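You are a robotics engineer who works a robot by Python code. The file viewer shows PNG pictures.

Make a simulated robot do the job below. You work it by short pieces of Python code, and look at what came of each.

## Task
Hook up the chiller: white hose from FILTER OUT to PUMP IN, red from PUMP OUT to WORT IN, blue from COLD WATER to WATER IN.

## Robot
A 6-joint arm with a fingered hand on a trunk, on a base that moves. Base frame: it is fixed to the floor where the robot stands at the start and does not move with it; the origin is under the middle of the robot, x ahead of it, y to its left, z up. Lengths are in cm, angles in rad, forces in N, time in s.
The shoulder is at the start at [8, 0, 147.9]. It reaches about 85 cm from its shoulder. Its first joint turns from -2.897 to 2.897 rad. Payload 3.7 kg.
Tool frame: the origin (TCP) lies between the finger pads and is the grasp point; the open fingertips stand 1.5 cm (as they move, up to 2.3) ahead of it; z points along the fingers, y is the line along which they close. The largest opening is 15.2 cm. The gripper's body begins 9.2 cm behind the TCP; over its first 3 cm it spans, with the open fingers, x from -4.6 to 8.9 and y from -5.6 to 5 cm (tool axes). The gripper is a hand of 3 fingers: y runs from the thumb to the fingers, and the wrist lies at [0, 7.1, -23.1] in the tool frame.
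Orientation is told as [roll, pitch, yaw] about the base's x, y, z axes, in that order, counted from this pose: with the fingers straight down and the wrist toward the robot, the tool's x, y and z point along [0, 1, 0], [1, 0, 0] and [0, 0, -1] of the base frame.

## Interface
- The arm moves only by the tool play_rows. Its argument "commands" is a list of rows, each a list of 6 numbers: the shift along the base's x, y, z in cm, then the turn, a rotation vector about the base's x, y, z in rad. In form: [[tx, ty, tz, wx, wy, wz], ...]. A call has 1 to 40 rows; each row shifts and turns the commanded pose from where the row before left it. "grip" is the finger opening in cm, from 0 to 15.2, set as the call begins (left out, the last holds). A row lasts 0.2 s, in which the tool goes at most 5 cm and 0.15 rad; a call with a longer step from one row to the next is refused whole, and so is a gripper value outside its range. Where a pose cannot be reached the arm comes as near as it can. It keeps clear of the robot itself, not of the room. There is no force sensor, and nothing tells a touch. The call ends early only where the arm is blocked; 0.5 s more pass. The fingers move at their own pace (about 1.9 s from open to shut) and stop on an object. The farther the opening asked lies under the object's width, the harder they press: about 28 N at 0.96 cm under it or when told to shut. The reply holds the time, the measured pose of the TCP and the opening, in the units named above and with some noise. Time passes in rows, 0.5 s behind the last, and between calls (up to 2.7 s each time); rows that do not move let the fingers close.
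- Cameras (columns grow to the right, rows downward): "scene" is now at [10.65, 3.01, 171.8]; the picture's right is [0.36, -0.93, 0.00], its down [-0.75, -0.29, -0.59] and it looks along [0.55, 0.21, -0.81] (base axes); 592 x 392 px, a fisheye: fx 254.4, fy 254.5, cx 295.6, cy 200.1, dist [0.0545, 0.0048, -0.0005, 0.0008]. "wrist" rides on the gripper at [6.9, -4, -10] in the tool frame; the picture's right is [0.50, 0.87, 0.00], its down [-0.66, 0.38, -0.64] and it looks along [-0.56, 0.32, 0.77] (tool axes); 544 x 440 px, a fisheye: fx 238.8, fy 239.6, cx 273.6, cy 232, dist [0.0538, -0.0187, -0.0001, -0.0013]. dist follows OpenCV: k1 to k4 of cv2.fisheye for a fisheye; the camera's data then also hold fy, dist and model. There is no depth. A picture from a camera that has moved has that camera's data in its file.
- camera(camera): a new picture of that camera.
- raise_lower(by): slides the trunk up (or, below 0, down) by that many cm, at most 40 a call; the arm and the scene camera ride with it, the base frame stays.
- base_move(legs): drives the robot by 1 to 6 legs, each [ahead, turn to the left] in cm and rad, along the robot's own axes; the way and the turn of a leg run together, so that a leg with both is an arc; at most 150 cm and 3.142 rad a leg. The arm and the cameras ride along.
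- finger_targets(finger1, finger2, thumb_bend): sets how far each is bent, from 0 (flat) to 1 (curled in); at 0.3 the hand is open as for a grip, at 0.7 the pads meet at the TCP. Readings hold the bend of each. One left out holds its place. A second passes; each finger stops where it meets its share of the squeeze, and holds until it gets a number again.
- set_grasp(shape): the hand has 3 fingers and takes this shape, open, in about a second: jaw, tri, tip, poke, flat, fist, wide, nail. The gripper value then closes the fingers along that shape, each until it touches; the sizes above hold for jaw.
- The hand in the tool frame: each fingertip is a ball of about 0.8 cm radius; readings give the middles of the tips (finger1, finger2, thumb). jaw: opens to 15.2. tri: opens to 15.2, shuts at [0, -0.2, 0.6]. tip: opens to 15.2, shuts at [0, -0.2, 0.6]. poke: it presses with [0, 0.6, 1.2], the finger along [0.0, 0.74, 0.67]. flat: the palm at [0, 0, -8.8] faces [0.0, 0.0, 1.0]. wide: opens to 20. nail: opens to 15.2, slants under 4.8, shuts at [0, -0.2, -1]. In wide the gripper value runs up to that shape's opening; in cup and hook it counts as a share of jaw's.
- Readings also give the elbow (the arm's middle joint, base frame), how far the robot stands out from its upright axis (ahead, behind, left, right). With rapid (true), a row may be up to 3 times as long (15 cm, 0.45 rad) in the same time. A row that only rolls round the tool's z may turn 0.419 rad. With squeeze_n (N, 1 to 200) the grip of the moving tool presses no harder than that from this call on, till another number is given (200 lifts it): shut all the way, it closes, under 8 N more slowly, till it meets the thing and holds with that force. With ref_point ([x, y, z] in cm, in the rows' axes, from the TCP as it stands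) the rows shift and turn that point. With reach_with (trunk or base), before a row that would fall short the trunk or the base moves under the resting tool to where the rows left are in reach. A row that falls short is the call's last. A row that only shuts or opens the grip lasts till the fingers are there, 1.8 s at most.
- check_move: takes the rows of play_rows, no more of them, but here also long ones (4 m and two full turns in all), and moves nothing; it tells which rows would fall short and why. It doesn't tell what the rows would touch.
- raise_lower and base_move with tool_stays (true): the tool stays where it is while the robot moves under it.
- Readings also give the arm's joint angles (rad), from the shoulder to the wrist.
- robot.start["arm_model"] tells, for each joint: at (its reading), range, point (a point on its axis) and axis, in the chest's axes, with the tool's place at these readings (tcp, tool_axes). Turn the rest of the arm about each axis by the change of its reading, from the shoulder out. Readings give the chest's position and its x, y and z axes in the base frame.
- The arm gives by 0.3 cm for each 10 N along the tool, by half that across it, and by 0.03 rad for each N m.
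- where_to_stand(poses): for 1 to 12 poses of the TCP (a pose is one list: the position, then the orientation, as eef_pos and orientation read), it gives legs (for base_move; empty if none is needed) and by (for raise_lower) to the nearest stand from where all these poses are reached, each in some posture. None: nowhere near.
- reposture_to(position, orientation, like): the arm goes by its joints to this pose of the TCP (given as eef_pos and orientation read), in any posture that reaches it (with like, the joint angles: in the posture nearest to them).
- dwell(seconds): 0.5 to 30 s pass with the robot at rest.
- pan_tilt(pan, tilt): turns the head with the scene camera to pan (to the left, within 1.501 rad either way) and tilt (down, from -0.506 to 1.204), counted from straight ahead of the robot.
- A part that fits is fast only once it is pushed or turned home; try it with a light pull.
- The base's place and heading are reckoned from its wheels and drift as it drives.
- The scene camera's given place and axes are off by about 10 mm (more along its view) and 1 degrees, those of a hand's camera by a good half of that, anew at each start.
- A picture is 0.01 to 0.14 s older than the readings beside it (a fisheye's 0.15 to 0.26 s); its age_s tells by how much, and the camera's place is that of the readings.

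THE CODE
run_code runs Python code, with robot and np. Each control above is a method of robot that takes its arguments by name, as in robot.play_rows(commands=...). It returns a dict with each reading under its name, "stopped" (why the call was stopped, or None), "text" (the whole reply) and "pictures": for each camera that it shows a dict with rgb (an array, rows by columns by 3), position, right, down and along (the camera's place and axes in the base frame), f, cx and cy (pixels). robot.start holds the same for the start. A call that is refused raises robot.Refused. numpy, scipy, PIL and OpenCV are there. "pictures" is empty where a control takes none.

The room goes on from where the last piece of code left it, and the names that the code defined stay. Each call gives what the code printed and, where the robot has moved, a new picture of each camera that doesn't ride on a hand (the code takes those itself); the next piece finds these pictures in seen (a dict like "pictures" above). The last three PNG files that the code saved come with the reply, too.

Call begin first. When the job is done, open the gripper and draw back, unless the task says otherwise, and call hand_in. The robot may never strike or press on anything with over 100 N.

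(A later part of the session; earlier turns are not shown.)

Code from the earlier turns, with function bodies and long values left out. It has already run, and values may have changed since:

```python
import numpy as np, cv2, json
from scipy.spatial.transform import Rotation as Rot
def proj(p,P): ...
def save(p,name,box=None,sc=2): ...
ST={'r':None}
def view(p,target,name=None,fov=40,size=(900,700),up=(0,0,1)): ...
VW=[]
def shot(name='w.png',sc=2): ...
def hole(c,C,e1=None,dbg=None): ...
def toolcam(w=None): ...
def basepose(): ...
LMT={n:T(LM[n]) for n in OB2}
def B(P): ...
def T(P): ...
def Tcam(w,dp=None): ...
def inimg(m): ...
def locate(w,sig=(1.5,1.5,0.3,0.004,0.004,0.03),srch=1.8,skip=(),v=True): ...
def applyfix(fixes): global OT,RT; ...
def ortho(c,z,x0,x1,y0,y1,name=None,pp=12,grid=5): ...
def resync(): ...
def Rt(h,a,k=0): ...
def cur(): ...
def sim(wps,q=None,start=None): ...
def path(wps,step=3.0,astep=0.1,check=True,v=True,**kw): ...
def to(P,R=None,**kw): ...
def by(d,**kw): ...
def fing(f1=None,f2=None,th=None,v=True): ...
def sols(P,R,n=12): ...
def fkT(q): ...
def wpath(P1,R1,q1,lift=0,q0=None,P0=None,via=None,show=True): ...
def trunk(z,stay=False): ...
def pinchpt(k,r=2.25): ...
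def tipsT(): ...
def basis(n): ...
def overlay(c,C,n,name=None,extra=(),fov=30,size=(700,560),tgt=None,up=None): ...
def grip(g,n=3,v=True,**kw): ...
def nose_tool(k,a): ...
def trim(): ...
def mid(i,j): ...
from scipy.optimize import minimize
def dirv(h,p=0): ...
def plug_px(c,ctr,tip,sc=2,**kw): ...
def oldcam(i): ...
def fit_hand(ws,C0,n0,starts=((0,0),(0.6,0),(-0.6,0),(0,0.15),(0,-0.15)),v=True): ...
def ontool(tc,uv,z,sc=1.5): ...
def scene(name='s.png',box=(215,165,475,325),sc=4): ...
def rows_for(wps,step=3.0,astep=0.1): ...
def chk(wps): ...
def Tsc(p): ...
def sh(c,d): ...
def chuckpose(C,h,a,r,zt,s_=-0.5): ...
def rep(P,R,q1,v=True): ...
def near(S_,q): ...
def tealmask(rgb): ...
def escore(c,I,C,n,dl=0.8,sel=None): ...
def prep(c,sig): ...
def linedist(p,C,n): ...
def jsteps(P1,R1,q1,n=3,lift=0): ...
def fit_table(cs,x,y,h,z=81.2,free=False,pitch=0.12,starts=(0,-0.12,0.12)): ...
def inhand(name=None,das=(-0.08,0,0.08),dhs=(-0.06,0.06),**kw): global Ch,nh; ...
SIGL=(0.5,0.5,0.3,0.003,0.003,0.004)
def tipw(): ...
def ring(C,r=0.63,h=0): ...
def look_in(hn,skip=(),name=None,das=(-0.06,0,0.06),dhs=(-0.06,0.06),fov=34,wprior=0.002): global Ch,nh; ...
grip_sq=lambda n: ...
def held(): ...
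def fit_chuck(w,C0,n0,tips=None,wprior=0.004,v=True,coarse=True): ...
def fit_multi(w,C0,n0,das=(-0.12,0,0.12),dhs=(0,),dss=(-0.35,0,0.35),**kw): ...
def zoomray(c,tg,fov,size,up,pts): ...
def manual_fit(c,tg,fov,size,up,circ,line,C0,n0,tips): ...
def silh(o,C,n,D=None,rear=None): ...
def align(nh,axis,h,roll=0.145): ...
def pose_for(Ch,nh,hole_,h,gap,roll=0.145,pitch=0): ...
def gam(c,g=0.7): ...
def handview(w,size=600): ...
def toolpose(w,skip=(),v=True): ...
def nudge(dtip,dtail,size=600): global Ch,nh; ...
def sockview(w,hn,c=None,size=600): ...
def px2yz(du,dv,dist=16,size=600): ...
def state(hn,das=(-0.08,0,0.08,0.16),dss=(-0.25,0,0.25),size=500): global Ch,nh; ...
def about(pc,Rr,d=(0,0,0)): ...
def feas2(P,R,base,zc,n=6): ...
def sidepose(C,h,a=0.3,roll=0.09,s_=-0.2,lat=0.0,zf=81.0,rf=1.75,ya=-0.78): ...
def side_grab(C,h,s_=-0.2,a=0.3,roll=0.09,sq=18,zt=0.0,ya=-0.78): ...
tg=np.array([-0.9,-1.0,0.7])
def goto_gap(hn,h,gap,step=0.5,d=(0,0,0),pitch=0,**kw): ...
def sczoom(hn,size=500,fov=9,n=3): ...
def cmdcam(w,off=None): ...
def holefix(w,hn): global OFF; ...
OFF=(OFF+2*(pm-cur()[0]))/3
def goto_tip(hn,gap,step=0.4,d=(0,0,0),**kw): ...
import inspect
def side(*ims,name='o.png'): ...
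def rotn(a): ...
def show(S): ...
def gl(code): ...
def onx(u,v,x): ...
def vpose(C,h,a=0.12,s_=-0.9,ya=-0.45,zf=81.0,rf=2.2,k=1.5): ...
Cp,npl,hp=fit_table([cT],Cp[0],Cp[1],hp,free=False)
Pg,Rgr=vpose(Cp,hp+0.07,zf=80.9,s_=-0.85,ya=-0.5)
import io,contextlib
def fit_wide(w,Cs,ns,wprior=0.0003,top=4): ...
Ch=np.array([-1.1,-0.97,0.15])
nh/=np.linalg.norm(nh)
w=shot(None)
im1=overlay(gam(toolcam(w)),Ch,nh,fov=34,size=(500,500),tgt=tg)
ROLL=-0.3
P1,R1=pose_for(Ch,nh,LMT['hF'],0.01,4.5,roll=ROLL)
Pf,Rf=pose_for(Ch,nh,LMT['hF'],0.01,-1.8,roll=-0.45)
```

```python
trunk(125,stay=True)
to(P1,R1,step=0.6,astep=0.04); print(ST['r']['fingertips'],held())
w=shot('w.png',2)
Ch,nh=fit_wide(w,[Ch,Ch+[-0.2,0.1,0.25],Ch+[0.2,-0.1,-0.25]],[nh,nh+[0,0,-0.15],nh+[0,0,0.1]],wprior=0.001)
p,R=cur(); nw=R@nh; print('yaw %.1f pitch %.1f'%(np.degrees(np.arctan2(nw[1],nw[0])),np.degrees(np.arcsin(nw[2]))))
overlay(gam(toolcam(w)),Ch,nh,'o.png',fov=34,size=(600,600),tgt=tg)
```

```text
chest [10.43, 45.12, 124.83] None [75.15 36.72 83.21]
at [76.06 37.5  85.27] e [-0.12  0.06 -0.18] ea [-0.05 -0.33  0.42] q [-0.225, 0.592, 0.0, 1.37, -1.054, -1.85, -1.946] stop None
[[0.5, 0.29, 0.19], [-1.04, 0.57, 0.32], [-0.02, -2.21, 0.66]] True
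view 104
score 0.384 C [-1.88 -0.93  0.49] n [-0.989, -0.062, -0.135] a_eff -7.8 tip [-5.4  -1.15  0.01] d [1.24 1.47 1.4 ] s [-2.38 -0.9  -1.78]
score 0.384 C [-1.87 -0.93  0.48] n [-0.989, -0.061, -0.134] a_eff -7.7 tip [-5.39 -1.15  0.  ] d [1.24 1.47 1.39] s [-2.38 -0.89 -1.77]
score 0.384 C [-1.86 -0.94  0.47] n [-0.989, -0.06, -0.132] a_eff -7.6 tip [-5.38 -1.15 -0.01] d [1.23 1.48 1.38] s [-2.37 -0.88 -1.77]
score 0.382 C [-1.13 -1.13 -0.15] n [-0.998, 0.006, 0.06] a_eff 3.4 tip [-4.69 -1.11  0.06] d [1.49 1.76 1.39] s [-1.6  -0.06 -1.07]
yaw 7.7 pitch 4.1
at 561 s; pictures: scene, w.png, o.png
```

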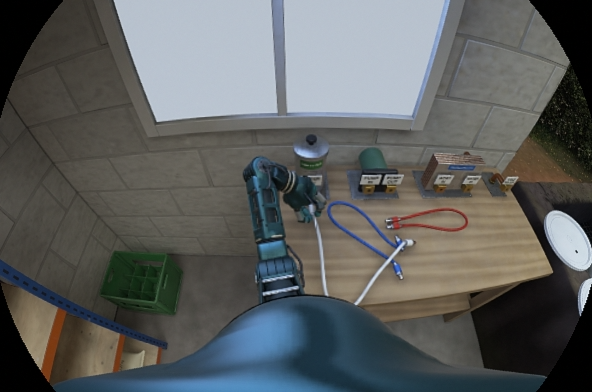

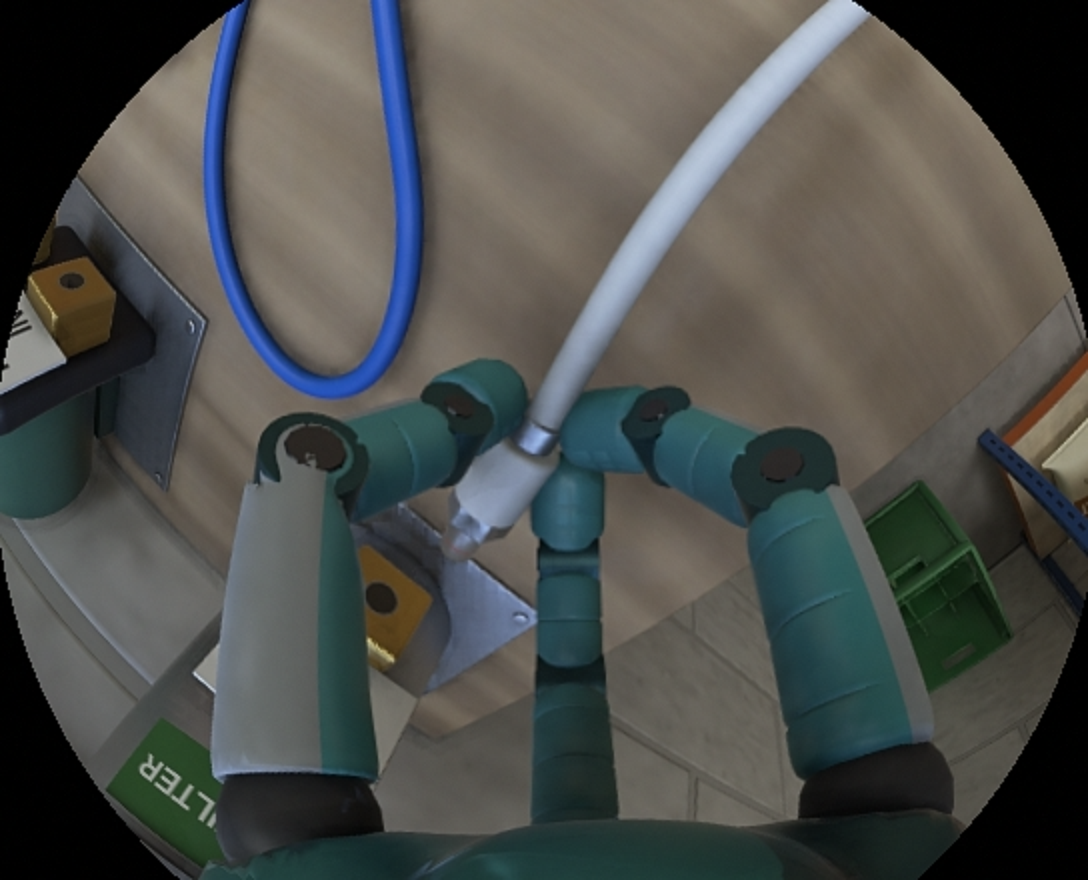

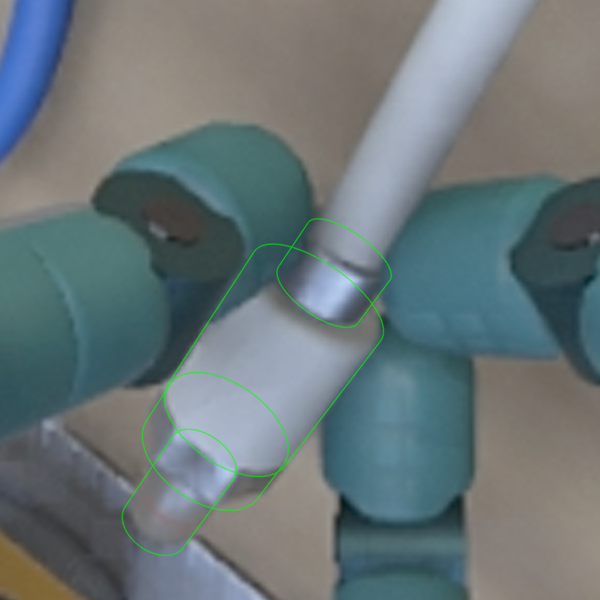

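```python
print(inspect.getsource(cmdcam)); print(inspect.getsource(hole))
c_,pm,Rm,f_=toolpose(w); p,R=cur(); print('pm-p',pm-p,np.degrees(Rot.from_matrix(Rm@R.T).as_rotvec()))
holefix(w,'hF')
tg=np.array([-2.0,-1.0,0.4])
goto_gap('hF',0.01,1.8,step=0.4); print(ST['r']['fingertips'],held())
w=shot(None)
Ch,nh=fit_wide(w,[Ch,Ch+[-0.3,0.1,0.3],Ch+[0.3,-0.1,-0.3]],[nh,nh+[0,0,-0.12],nh+[0,0,0.1]],wprior=0.001)
def pinfo(hn):
    p,R=cur(); nw=R@nh; print('tip-hole',p+OFF+R@(Ch+3.56*nh)-LMT[hn],'yaw %.1f pitch %.1f'%(np.degrees(np.arctan2(nw[1],nw[0])),np.degrees(np.arcsin(nw[2]))))
pinfo('hF')
side(overlay(gam(toolcam(w)),Ch,nh,fov=34,size=(600,600),tgt=tg),sockview(w,'hF'))
```

```text
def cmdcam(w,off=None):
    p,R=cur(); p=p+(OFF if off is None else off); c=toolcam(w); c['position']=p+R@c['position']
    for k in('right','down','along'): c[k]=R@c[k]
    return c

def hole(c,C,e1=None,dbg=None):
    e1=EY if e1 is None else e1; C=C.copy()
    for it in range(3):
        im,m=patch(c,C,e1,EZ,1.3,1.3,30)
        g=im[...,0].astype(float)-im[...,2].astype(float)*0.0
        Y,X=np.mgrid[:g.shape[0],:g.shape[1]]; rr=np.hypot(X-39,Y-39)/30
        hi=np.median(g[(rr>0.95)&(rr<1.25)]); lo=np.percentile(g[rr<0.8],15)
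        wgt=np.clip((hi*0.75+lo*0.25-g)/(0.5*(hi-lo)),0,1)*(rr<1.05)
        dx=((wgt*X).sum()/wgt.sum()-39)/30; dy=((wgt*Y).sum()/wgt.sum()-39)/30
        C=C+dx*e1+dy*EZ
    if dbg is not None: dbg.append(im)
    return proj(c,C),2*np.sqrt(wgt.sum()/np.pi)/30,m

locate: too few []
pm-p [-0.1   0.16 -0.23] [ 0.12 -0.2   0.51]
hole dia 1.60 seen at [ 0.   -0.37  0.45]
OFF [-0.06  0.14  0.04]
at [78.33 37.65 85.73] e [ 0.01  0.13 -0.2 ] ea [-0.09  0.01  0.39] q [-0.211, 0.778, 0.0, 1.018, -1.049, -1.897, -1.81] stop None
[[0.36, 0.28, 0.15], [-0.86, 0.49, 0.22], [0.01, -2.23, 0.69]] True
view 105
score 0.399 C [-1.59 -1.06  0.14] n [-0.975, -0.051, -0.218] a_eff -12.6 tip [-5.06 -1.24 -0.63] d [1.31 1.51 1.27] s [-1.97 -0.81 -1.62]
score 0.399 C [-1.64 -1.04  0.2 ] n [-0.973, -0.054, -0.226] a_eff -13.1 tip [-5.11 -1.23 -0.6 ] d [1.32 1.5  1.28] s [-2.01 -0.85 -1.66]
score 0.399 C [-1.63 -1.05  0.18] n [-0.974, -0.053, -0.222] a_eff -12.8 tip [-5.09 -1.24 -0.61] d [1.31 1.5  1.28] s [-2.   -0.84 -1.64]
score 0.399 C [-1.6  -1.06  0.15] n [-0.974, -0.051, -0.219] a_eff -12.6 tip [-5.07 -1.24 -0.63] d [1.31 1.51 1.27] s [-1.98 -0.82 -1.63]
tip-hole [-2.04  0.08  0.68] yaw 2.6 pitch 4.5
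at 563 s; pictures: scene, o.png
```

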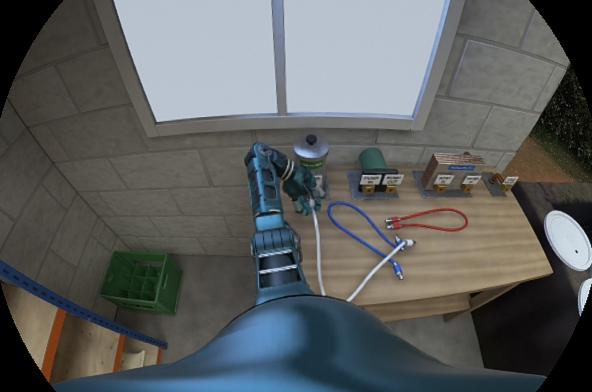

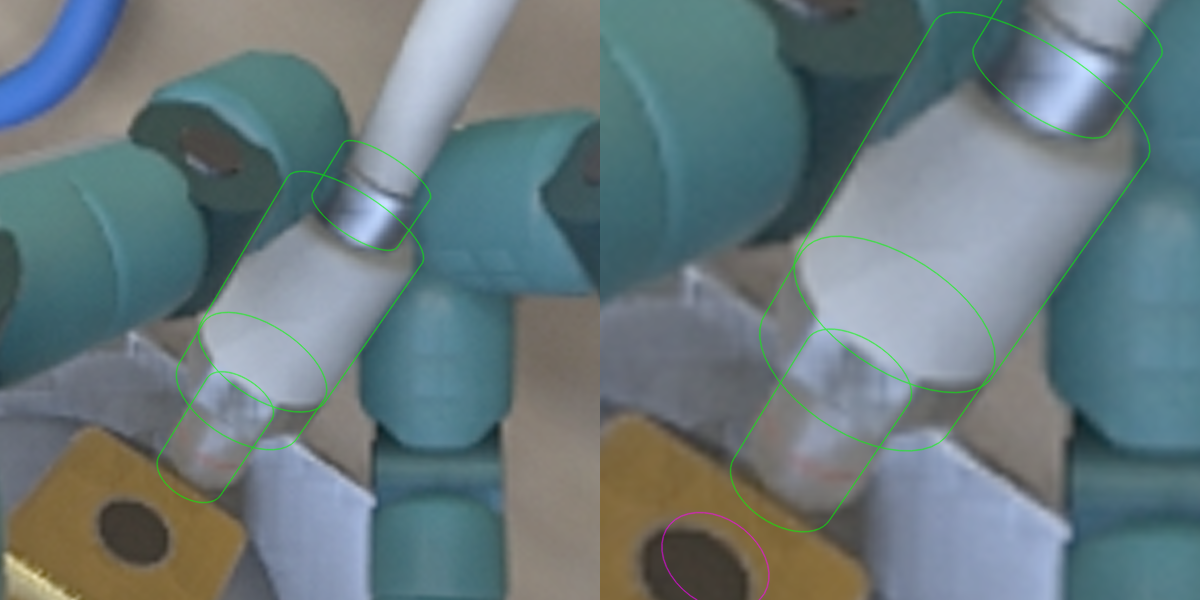

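```python
holefix(w,'hF')
Ch,nh=np.array([-1.7,-1.02,0.27]),np.array([-0.973,-0.056,-0.222]); nh/=np.linalg.norm(nh)
pinfo('hF')
print(sim([pose_for(Ch,nh,LMT['hF'],0.01,-1.9,roll=ROLL,pitch=0.07)]))
goto_tip('hF',0.7,step=0.4); print(ST['r']['fingertips'],held())
w=shot(None)
Ch,nh=fit_wide(w,[Ch,Ch+[-0.3,0.1,0.3],Ch+[0.3,-0.1,-0.3]],[nh,nh+[0,0,-0.12],nh+[0,0,0.1]],wprior=0.001,top=2)
pinfo('hF')
side(overlay(gam(toolcam(w)),Ch,nh,fov=34,size=(600,600),tgt=tg),sockview(w,'hF'))
```

```text
hole dia 1.30 seen at [ 0.   -0.1   0.36]
OFF [-0.06  0.23 -0.32]
tip-hole [-1.95  0.16  0.2 ] yaw 2.4 pitch 4.8
(array([-0.2 ,  1.11,  0.  ,  0.28, -0.97, -1.71, -1.46]), {'maxstep': 0.5, 'err': 0.0, 'margin': 0.16})
at [79.52 37.35 85.48] e [-0.06 -0.01 -0.25] ea [-0.08 -0.1   0.42] q [-0.201, 0.831, 0.0, 0.899, -1.03, -1.857, -1.754] stop None
[[0.36, 0.28, 0.15], [-0.86, 0.49, 0.22], [0.01, -2.23, 0.69]] True
view 106
score 0.393 C [-1.62 -1.06  0.16] n [-0.984, -0.028, -0.178] a_eff -10.2 tip [-5.12 -1.16 -0.47] d [1.34 1.53 1.24] s [-1.98 -0.8  -1.67]
score 0.393 C [-1.62 -1.05  0.21] n [-0.979, -0.037, -0.202] a_eff -11.7 tip [-5.1  -1.18 -0.51] d [1.34 1.51 1.25] s [-1.97 -0.8  -1.65]
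tip-hole [-0.75  0.04 -0.06] yaw 3.2 pitch 1.8
at 564 s; pictures: scene, o.png
```

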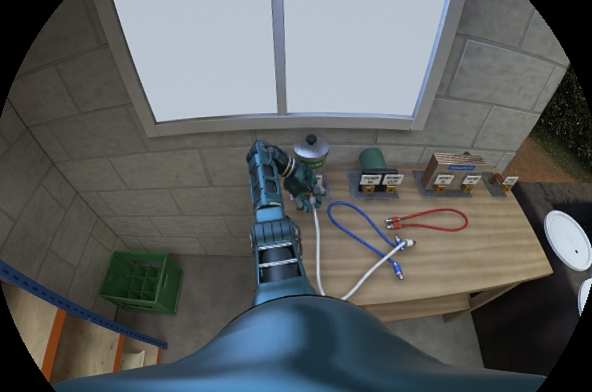

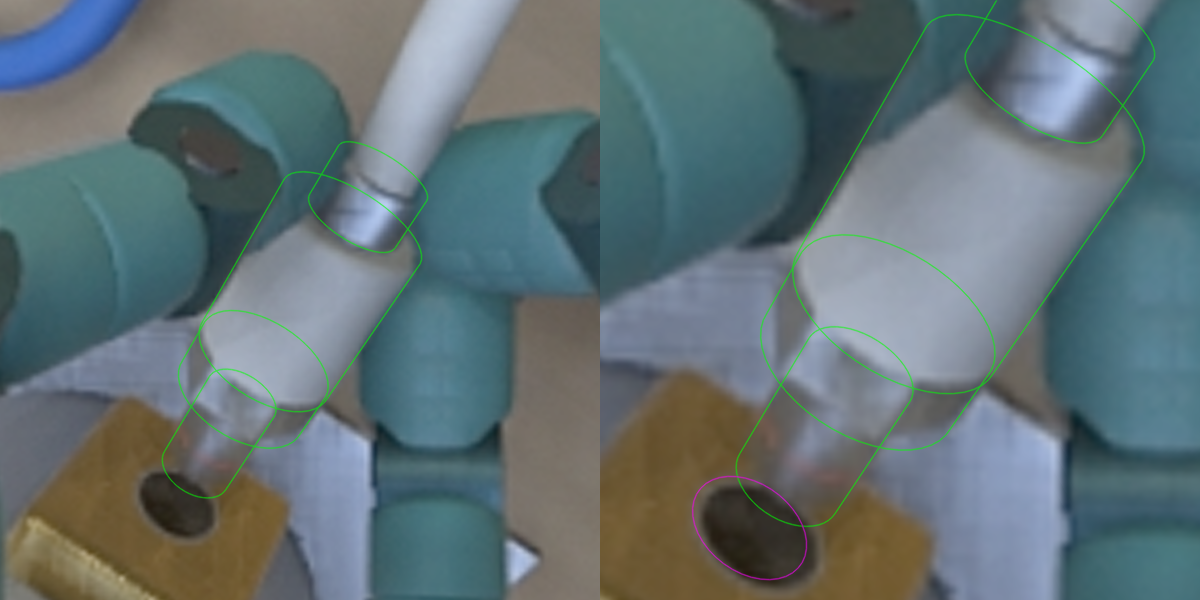

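```python
trunk(121.5,stay=True)
w=shot(None); by([0,0,0]); pinfo('hF'); im1=sockview(w,'hF',size=500)
side(im1)
```

```text
chest [10.43, 45.08, 121.63] None [79.57 37.24 85.52]
view 107
at [79.73 37.28 85.37] e [ 0.15 -0.08 -0.36] ea [-0.08 -0.1   0.42] q [-0.201, 0.841, 0.0, 0.995, -1.061, -1.909, -1.854] stop None
tip-hole [-0.75  0.04 -0.06] yaw 3.2 pitch 1.8
at 566 s; pictures: scene, o.png
```

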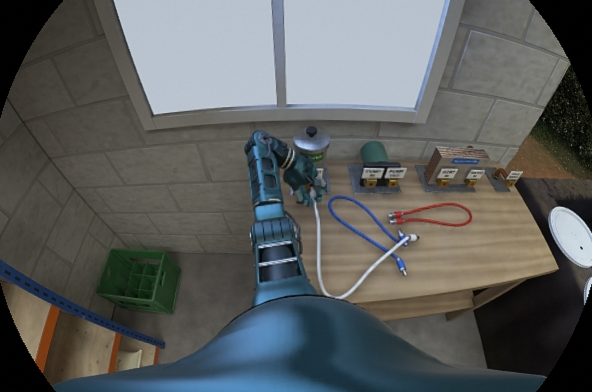

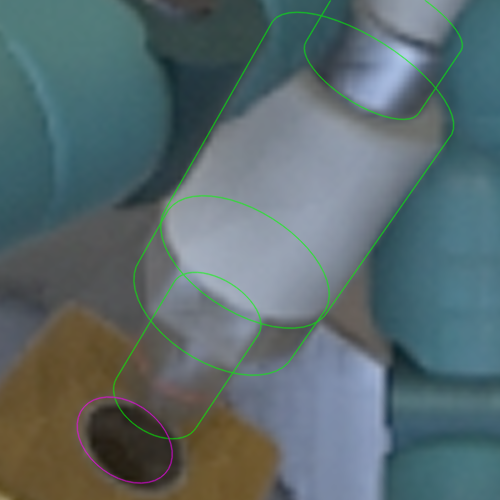

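```python
OFF=OFF+[0,-0.09,0]
ims=[]
for gp in (0.1,-0.4):
    goto_tip('hF',gp,step=0.25); w=shot(None); print(ST['r']['fingertips']); ims.append(sockview(w,'hF',size=600))
side(*ims)
```

```text
at [80.23 37.31 85.52] e [-0.   -0.1  -0.27] ea [-0.08 -0.1   0.42] q [-0.201, 0.873, 0.0, 0.932, -1.051, -1.894, -1.824] stop None
view 108
[[0.4, 0.17, 0.15], [-0.86, 0.49, 0.22], [0.01, -2.23, 0.69]]
at [80.75 37.42 85.38] e [ 0.02  0.01 -0.41] ea [-0.09  0.01  0.39] q [-0.201, 0.894, 0.0, 0.887, -1.045, -1.881, -1.801] stop None
view 109
[[0.4, 0.17, 0.15], [-0.86, 0.49, 0.22], [0.01, -2.23, 0.69]]
at 569 s; pictures: scene, o.png
```

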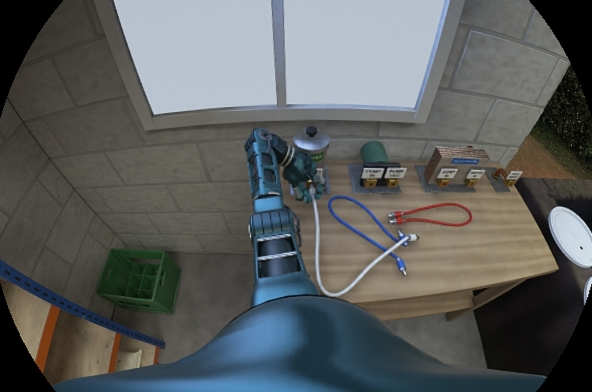

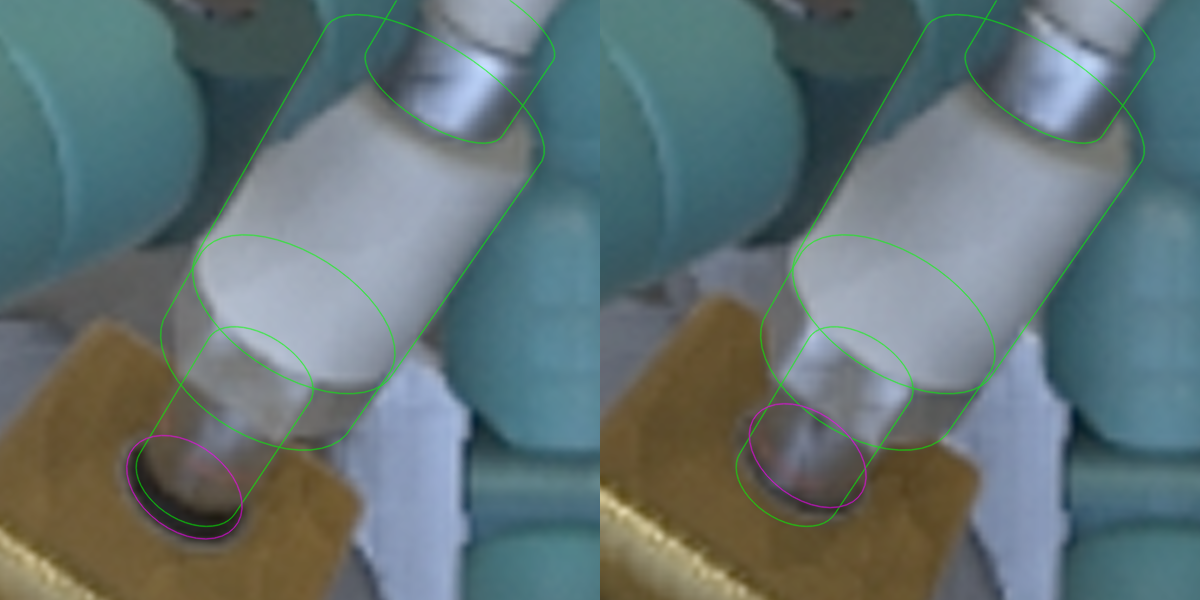

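```python
ims=[]
for gp in (-1.0,-1.5):
    goto_tip('hF',gp,step=0.25); w=shot(None); print(ST['r']['fingertips']); ims.append(sockview(w,'hF',size=600))
side(*ims)
```

```text
at [81.13 37.44 85.4 ] e [-0.2   0.03 -0.39] ea [-0.1   0.07  0.26] q [-0.199, 0.92, 0.0, 0.829, -1.037, -1.869, -1.775] stop None
view 110
[[0.4, 0.17, 0.15], [-0.86, 0.49, 0.22], [0.01, -2.23, 0.69]]
at [81.33 37.44 85.5 ] e [-0.5   0.03 -0.29] ea [-0.18  0.45  0.08] q [-0.195, 0.944, 0.0, 0.777, -1.03, -1.857, -1.754] stop None
view 111
[[0.4, 0.17, 0.15], [-0.86, 0.49, 0.22], [0.01, -2.23, 0.69]]
at 572 s; pictures: scene, o.png
```

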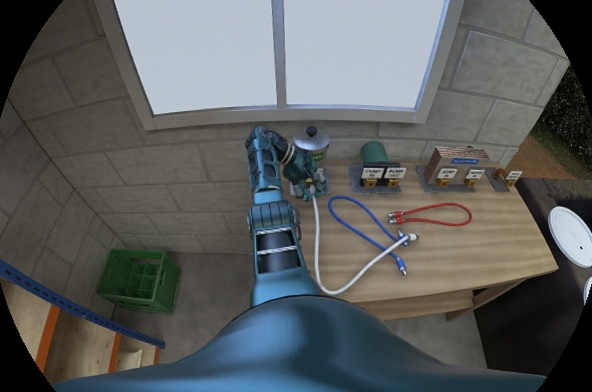

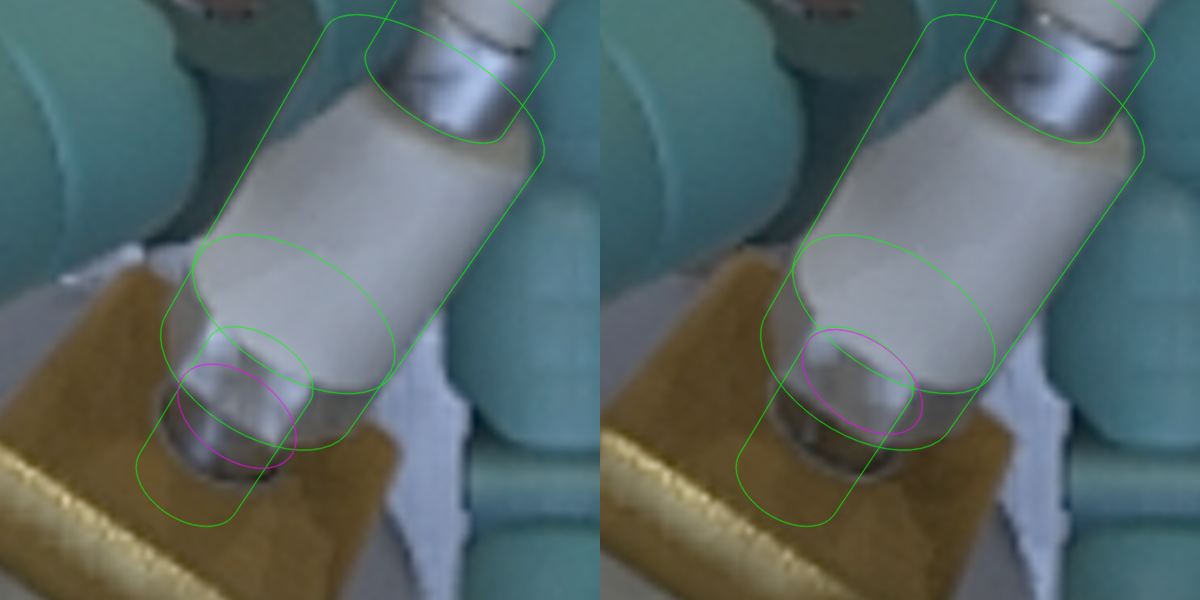

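```python
ims=[]
for gp in (-1.8,-2.1):
    goto_tip('hF',gp,step=0.15); w=shot(None); print(ST['r']['fingertips']); ims.append(sockview(w,'hF',size=600))
    if (T(ST['p'])-cur()[0])[0]<-0.85: break
side(*ims)
```

```text
at [81.42 37.39 85.69] e [-0.71 -0.02 -0.1 ] ea [-0.07  0.51 -0.11] q [-0.195, 0.956, 0.0, 0.749, -1.026, -1.852, -1.744] stop None
view 112
[[0.4, 0.17, 0.15], [-0.86, 0.49, 0.22], [0.01, -2.23, 0.69]]
at [81.45 37.47 85.41] e [-0.98  0.06 -0.38] ea [-0.08  0.67 -0.16] q [-0.194, 0.974, 0.0, 0.709, -1.019, -1.843, -1.726] stop None
view 113
[[0.4, 0.17, 0.15], [-0.81, 0.5, 0.17], [0.01, -2.23, 0.69]]
at 575 s; pictures: scene, o.png
```

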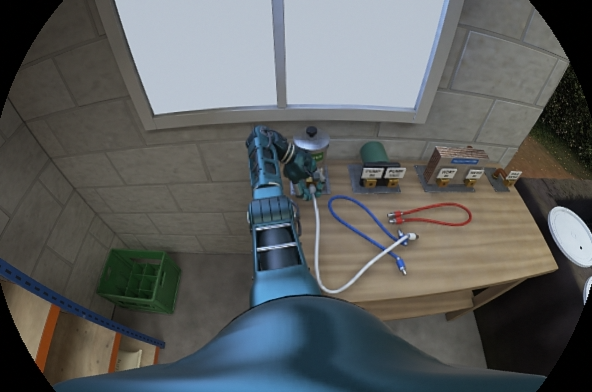

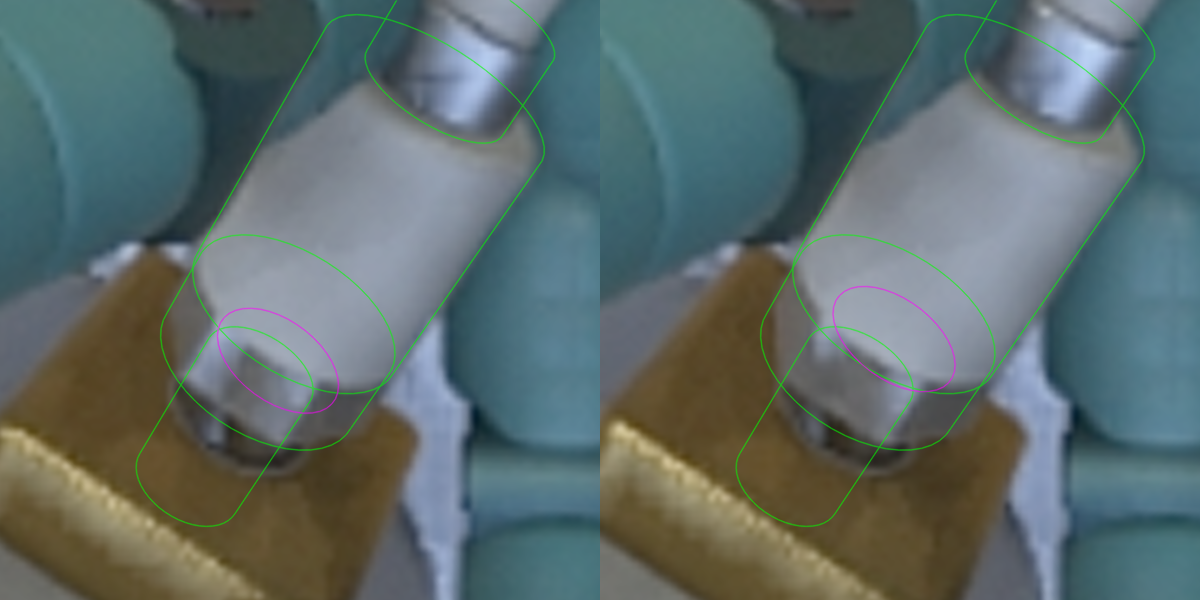

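```python
save(VW[-1],'w.png',sc=2)
im,c=sczoom('hF',size=800,fov=34,n=4); side(im,name='a.png')
goto_tip('hF',-1.1,step=0.25); w=shot(None); print(ST['r']['fingertips']); side(sockview(w,'hF',size=600))
```

```text
at [81.36 37.38 85.56] e [-0.07 -0.03 -0.23] ea [-0.15 -0.05  0.12] q [-0.195, 0.929, 0.0, 0.817, -1.033, -1.862, -1.77] stop None
view 114
[[0.4, 0.17, 0.15], [-0.9, 0.49, 0.18], [0.01, -2.23, 0.69]]
at 576 s; pictures: scene, w.png, a.png, o.png
```

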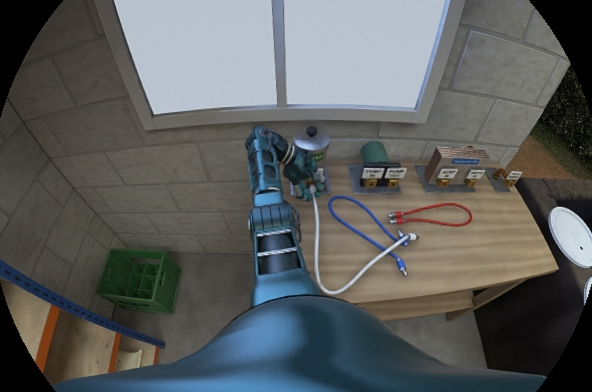

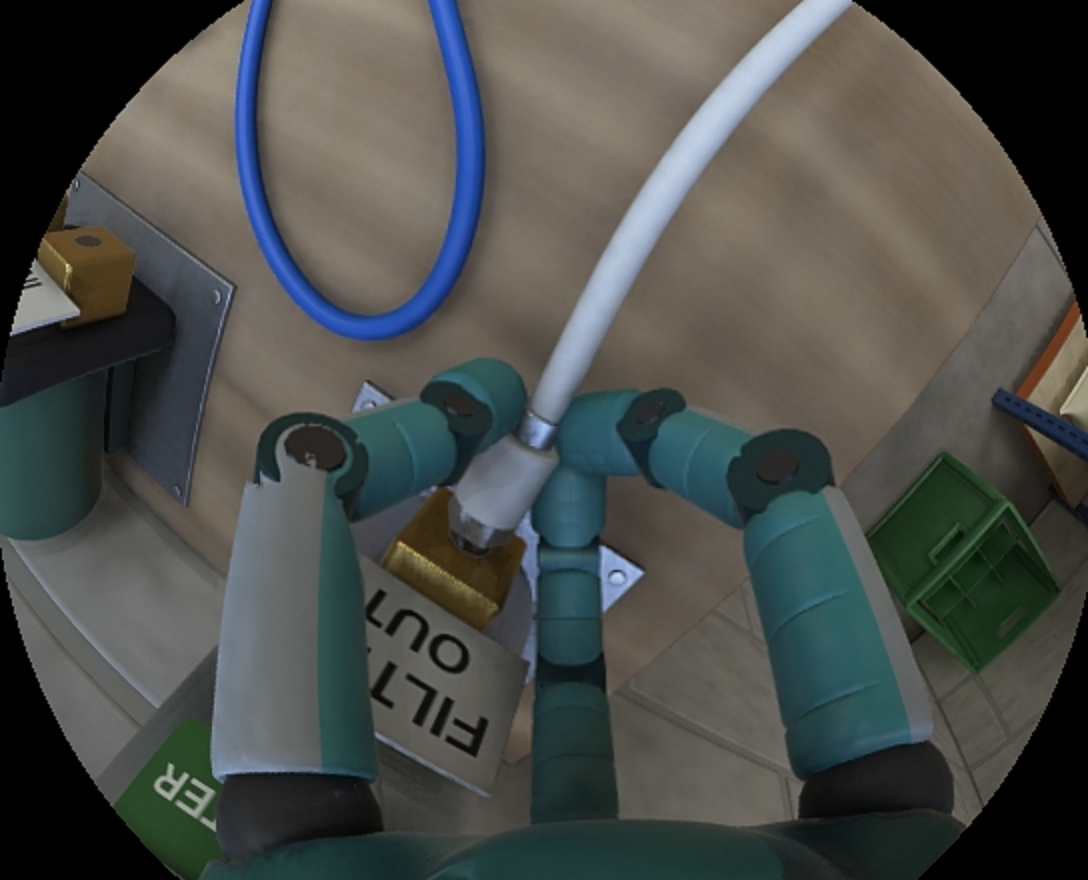

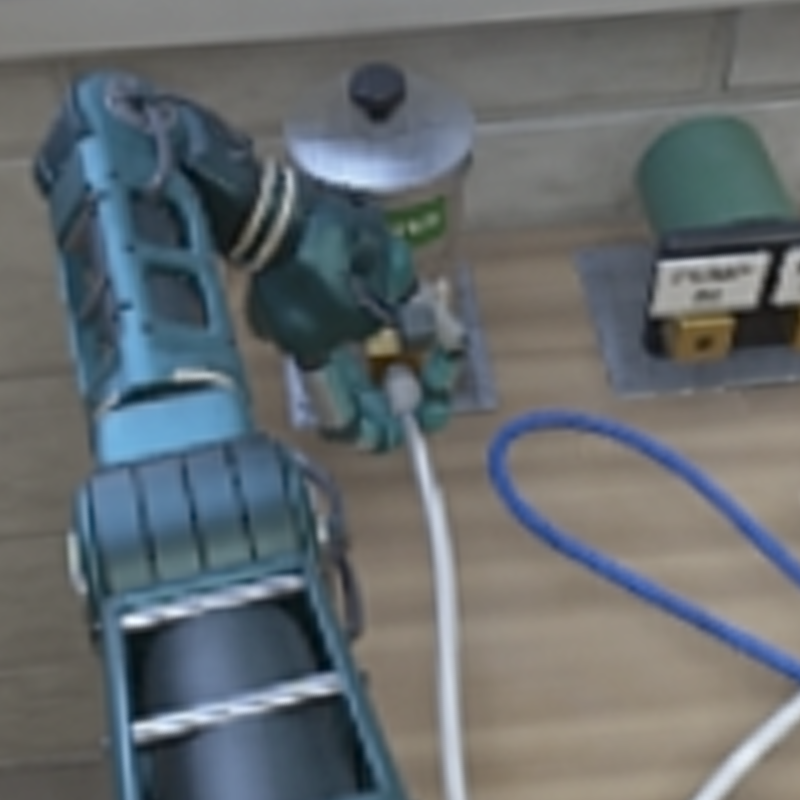

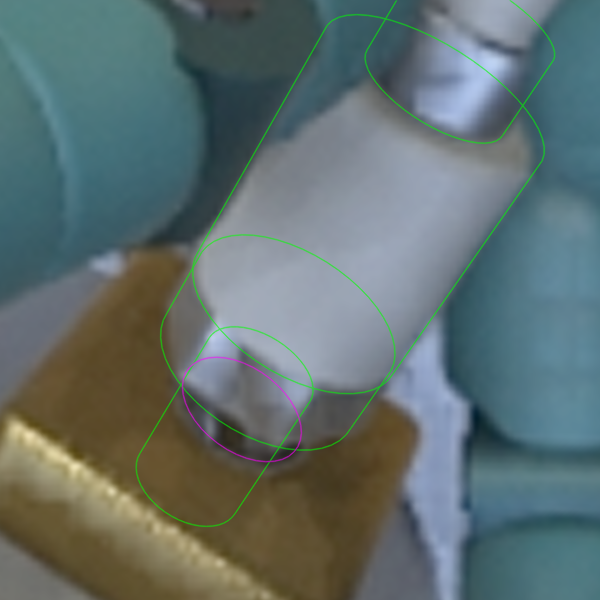

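```python
ims=[]
for gp in (-0.85,-0.7):
    goto_tip('hF',gp,step=0.1); w=shot(None); print(ST['r']['fingertips']); ims.append(sockview(w,'hF',size=600))
side(*ims)
```

```text
at [81.33 37.39 85.58] e [ 0.15 -0.02 -0.21] ea [-0.08 -0.21  0.4 ] q [-0.197, 0.922, 0.0, 0.836, -1.037, -1.866, -1.777] stop None
view 115
[[0.4, 0.17, 0.15], [-0.9, 0.49, 0.18], [0.01, -2.23, 0.69]]
at [81.32 37.41 85.61] e [ 0.29  0.   -0.18] ea [-0.07 -0.31  0.43] q [-0.199, 0.916, 0.0, 0.848, -1.038, -1.868, -1.782] stop None
view 116
[[0.4, 0.17, 0.15], [-0.9, 0.49, 0.18], [0.01, -2.23, 0.69]]
at 578 s; pictures: scene, o.png
```

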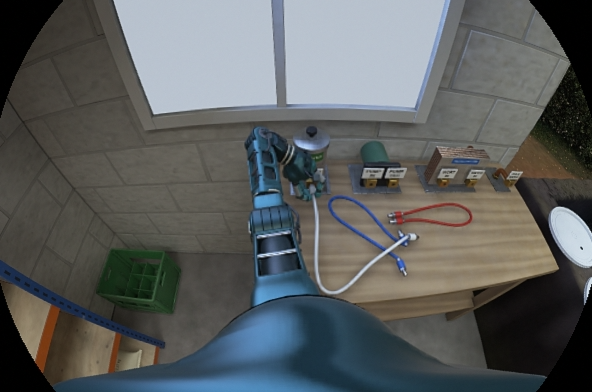

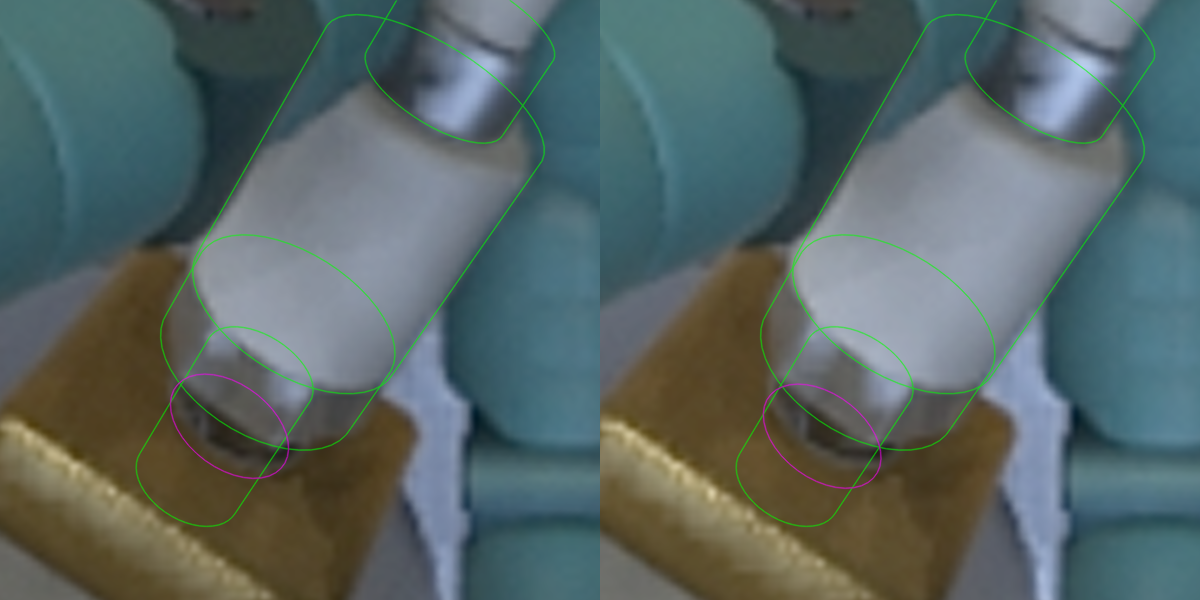

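```python
goto_tip('hF',-1.0,step=0.15)
grip(4.4,5)
w=shot(None); im1=sockview(w,'hF',size=600)
p,R=cur(); to(p-R[:,2]*3.5+[-0.7,0,0],step=0.7)
w=shot('w.png',2); cT=Tcam(w)
im2=view(gam(cT),LMT['hF']+[-1,0,0],None,22,(600,600))[0]
side(im1,im2)
```

```text
at [81.31 37.44 85.64] e [-0.02  0.02 -0.15] ea [-0.21  0.    0.16] q [-0.197, 0.929, 0.0, 0.819, -1.035, -1.862, -1.772] stop None
bend [0.58, 0.59, 0.58] tips [[2.64, 1.42, 0.67], [-2.56, 1.56, 0.6], [0.0, -3.05, 0.7]] 4.47
view 117
at [81.11 38.36 88.82] e [ 0.02 -0.11 -0.27] ea [-0.08 -0.1   0.19] q [-0.215, 0.942, 0.0, 0.913, -1.068, -1.934, -1.861] stop None
view 118
at 583 s; pictures: scene, w.png, o.png
```

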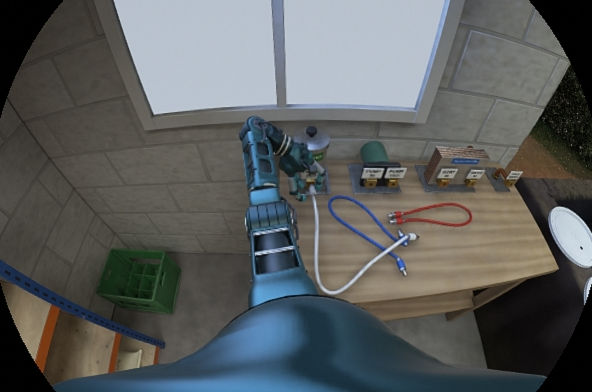

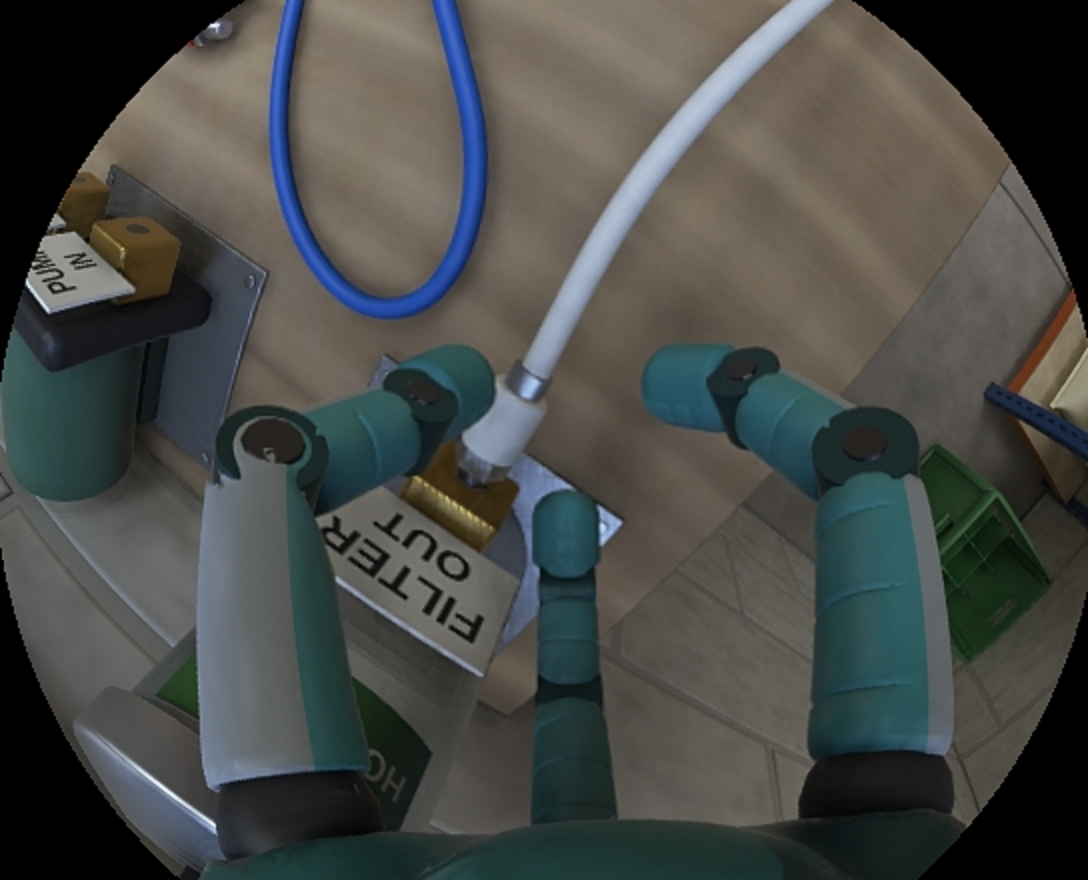

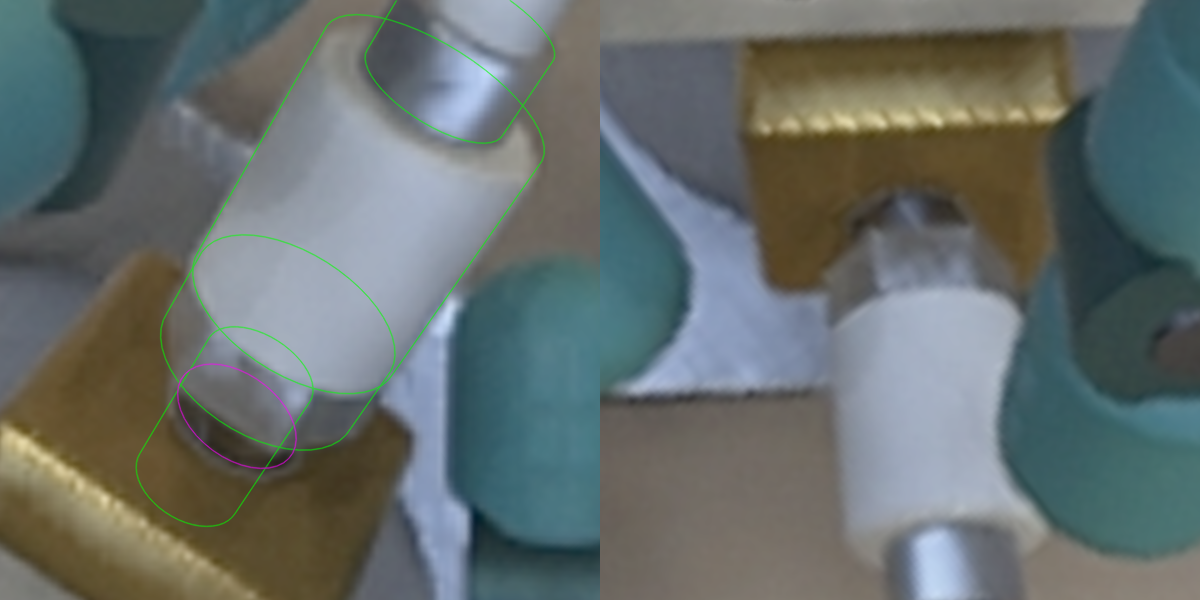

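```python
grip(9,4)  if False else None
p,R=cur()
to(p+[-2.0,0.5,0.5],step=1.0); grip(8,4)
w1=shot('w.png',2)
R2=Rt(0.0,0.0,1.5); R2=rotn([-0.85,0,0])@R2
P2=np.array([79.5,40.0,88.5]); print(sim([(P2,R2)]))
to(P2,R2,step=1.5); w2=shot('w2.png',2)
for w in (w1,w2): c_,f_=locate(w,sig=SIGL,srch=0.8)
```

```text
at [78.9  39.01 89.33] e [-0.19  0.05 -0.26] ea [-0.09 -0.04  0.23] q [-0.234, 0.866, 0.0, 1.094, -1.108, -1.997, -1.953] stop None
bend [0.49, 0.49, 0.49] tips [[4.14, 2.4, 0.59], [-4.07, 2.4, 0.59], [-0.04, -4.82, 0.64]] 7.95
view 119
(array([-0.41,  0.89,  0.  ,  0.64, -1.53, -1.96, -1.52]), {'maxstep': 0.1, 'err': 0.0, 'margin': 0.02})
at [79.45 39.97 88.24] e [-0.05 -0.03 -0.26] ea [-0.   -0.    0.32] q [-0.407, 0.878, 0.0, 0.656, -1.532, -1.953, -1.522] stop None
view 120
locate n 3 rms 0.19 shift [ 0.01  0.16 -0.08] deg [-0.1   0.    0.05]
locate n 3 rms 0.27 shift [-0.02  0.09 -0.06] deg [-0.11  0.03 -0.  ]
at 589 s; pictures: scene, w.png, w2.png
```

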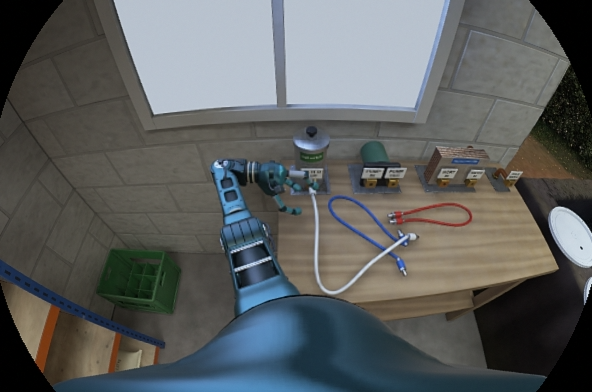

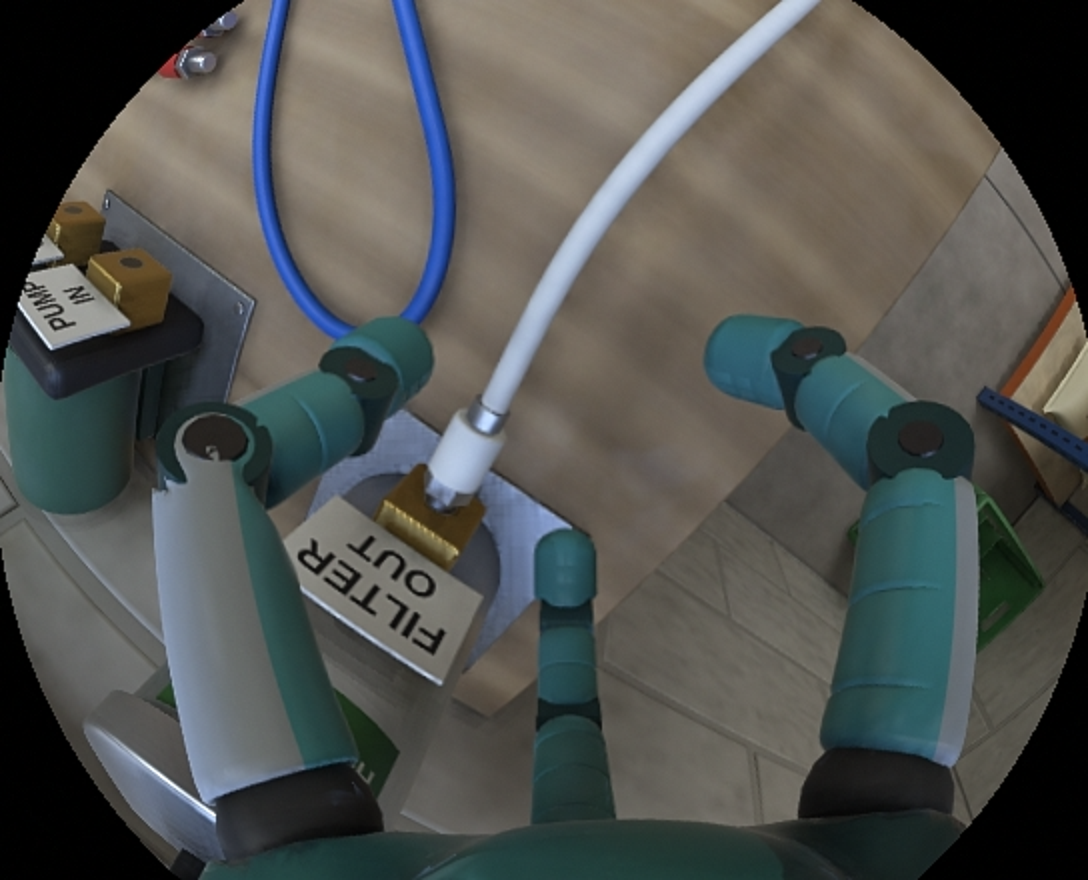

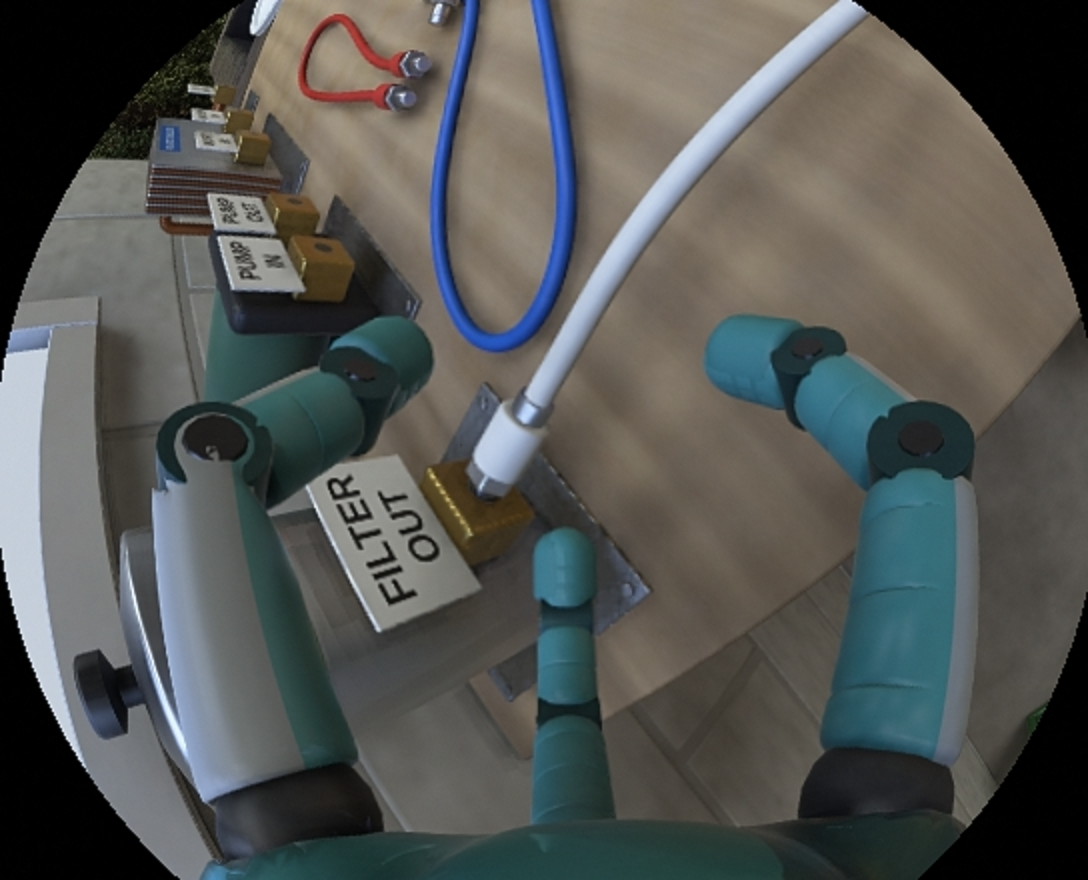

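```python
def fit_seated(ws,hn,dep=1.05,name='o.png',skip=None):
    cs=[]
    for w in ws:
        c_,f_=locate(w,sig=SIGL,srch=0.8,skip=skip or (hn,),v=True); cs.append(c_)
    H=LMT[hn]
    def un(X): n=dirv(X[1]/3,X[2]/3); return H+[0,X[3],X[4]]+n*(X[0]-3.56),n
    X=np.array([dep,0,0,0,0.])
    Ms=[cv2.dilate(tealmask(c['rgb']).astype(np.uint8),np.ones((3,3),np.uint8)) for c in cs]
    for sig,dl,st in((1.2,1.2,0.15),(0.7,0.8,0.06)):
        II=[prep(c,sig) for c in cs]; sels=[]
        for c,M in zip(cs,Ms):
            C_,n_=un(X); P,N,Wt=silh(c['position'],C_,n_); ui=proj(c,P-0.16*N).round().astype(int)
            sels.append((M[np.clip(ui[:,1],0,439),np.clip(ui[:,0],0,543)]==0)*((P-C_)@n_<2.0)+1e-6)
        o=minimize(lambda X:-sum(escore(c,I,*un(X),dl,se) for c,I,se in zip(cs,II,sels))+0.01*((X[3]/0.1)**2+(X[4]/0.1)**2),X,method='Nelder-Mead',options=dict(initial_simplex=np.vstack([X,X+st*np.eye(5)]),xatol=0.003,fatol=1e-5)); X=o.x
    print(hn,'depth %.2f yaw %.1f pitch %.1f off %.2f %.2f'%(X[0],np.degrees(X[1]/3),np.degrees(X[2]/3),X[3],X[4]))
    C_,n_=un(X); side(*[overlay(gam(c),C_,n_,fov=20,size=(550,550),extra=[ring(H)],up=(0,0,1)) for c in cs[:3]],name=name)
    return X
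fit_seated([w1,w2],'hF')
```

```text
locate n 3 rms 0.19 shift [ 0.01  0.16 -0.08] deg [-0.1   0.    0.05]
locate n 3 rms 0.27 shift [-0.02  0.09 -0.06] deg [-0.11  0.03 -0.  ]
hF depth 1.02 yaw 4.2 pitch 1.7 off -0.02 0.03
at 589 s; pictures: o.png
```

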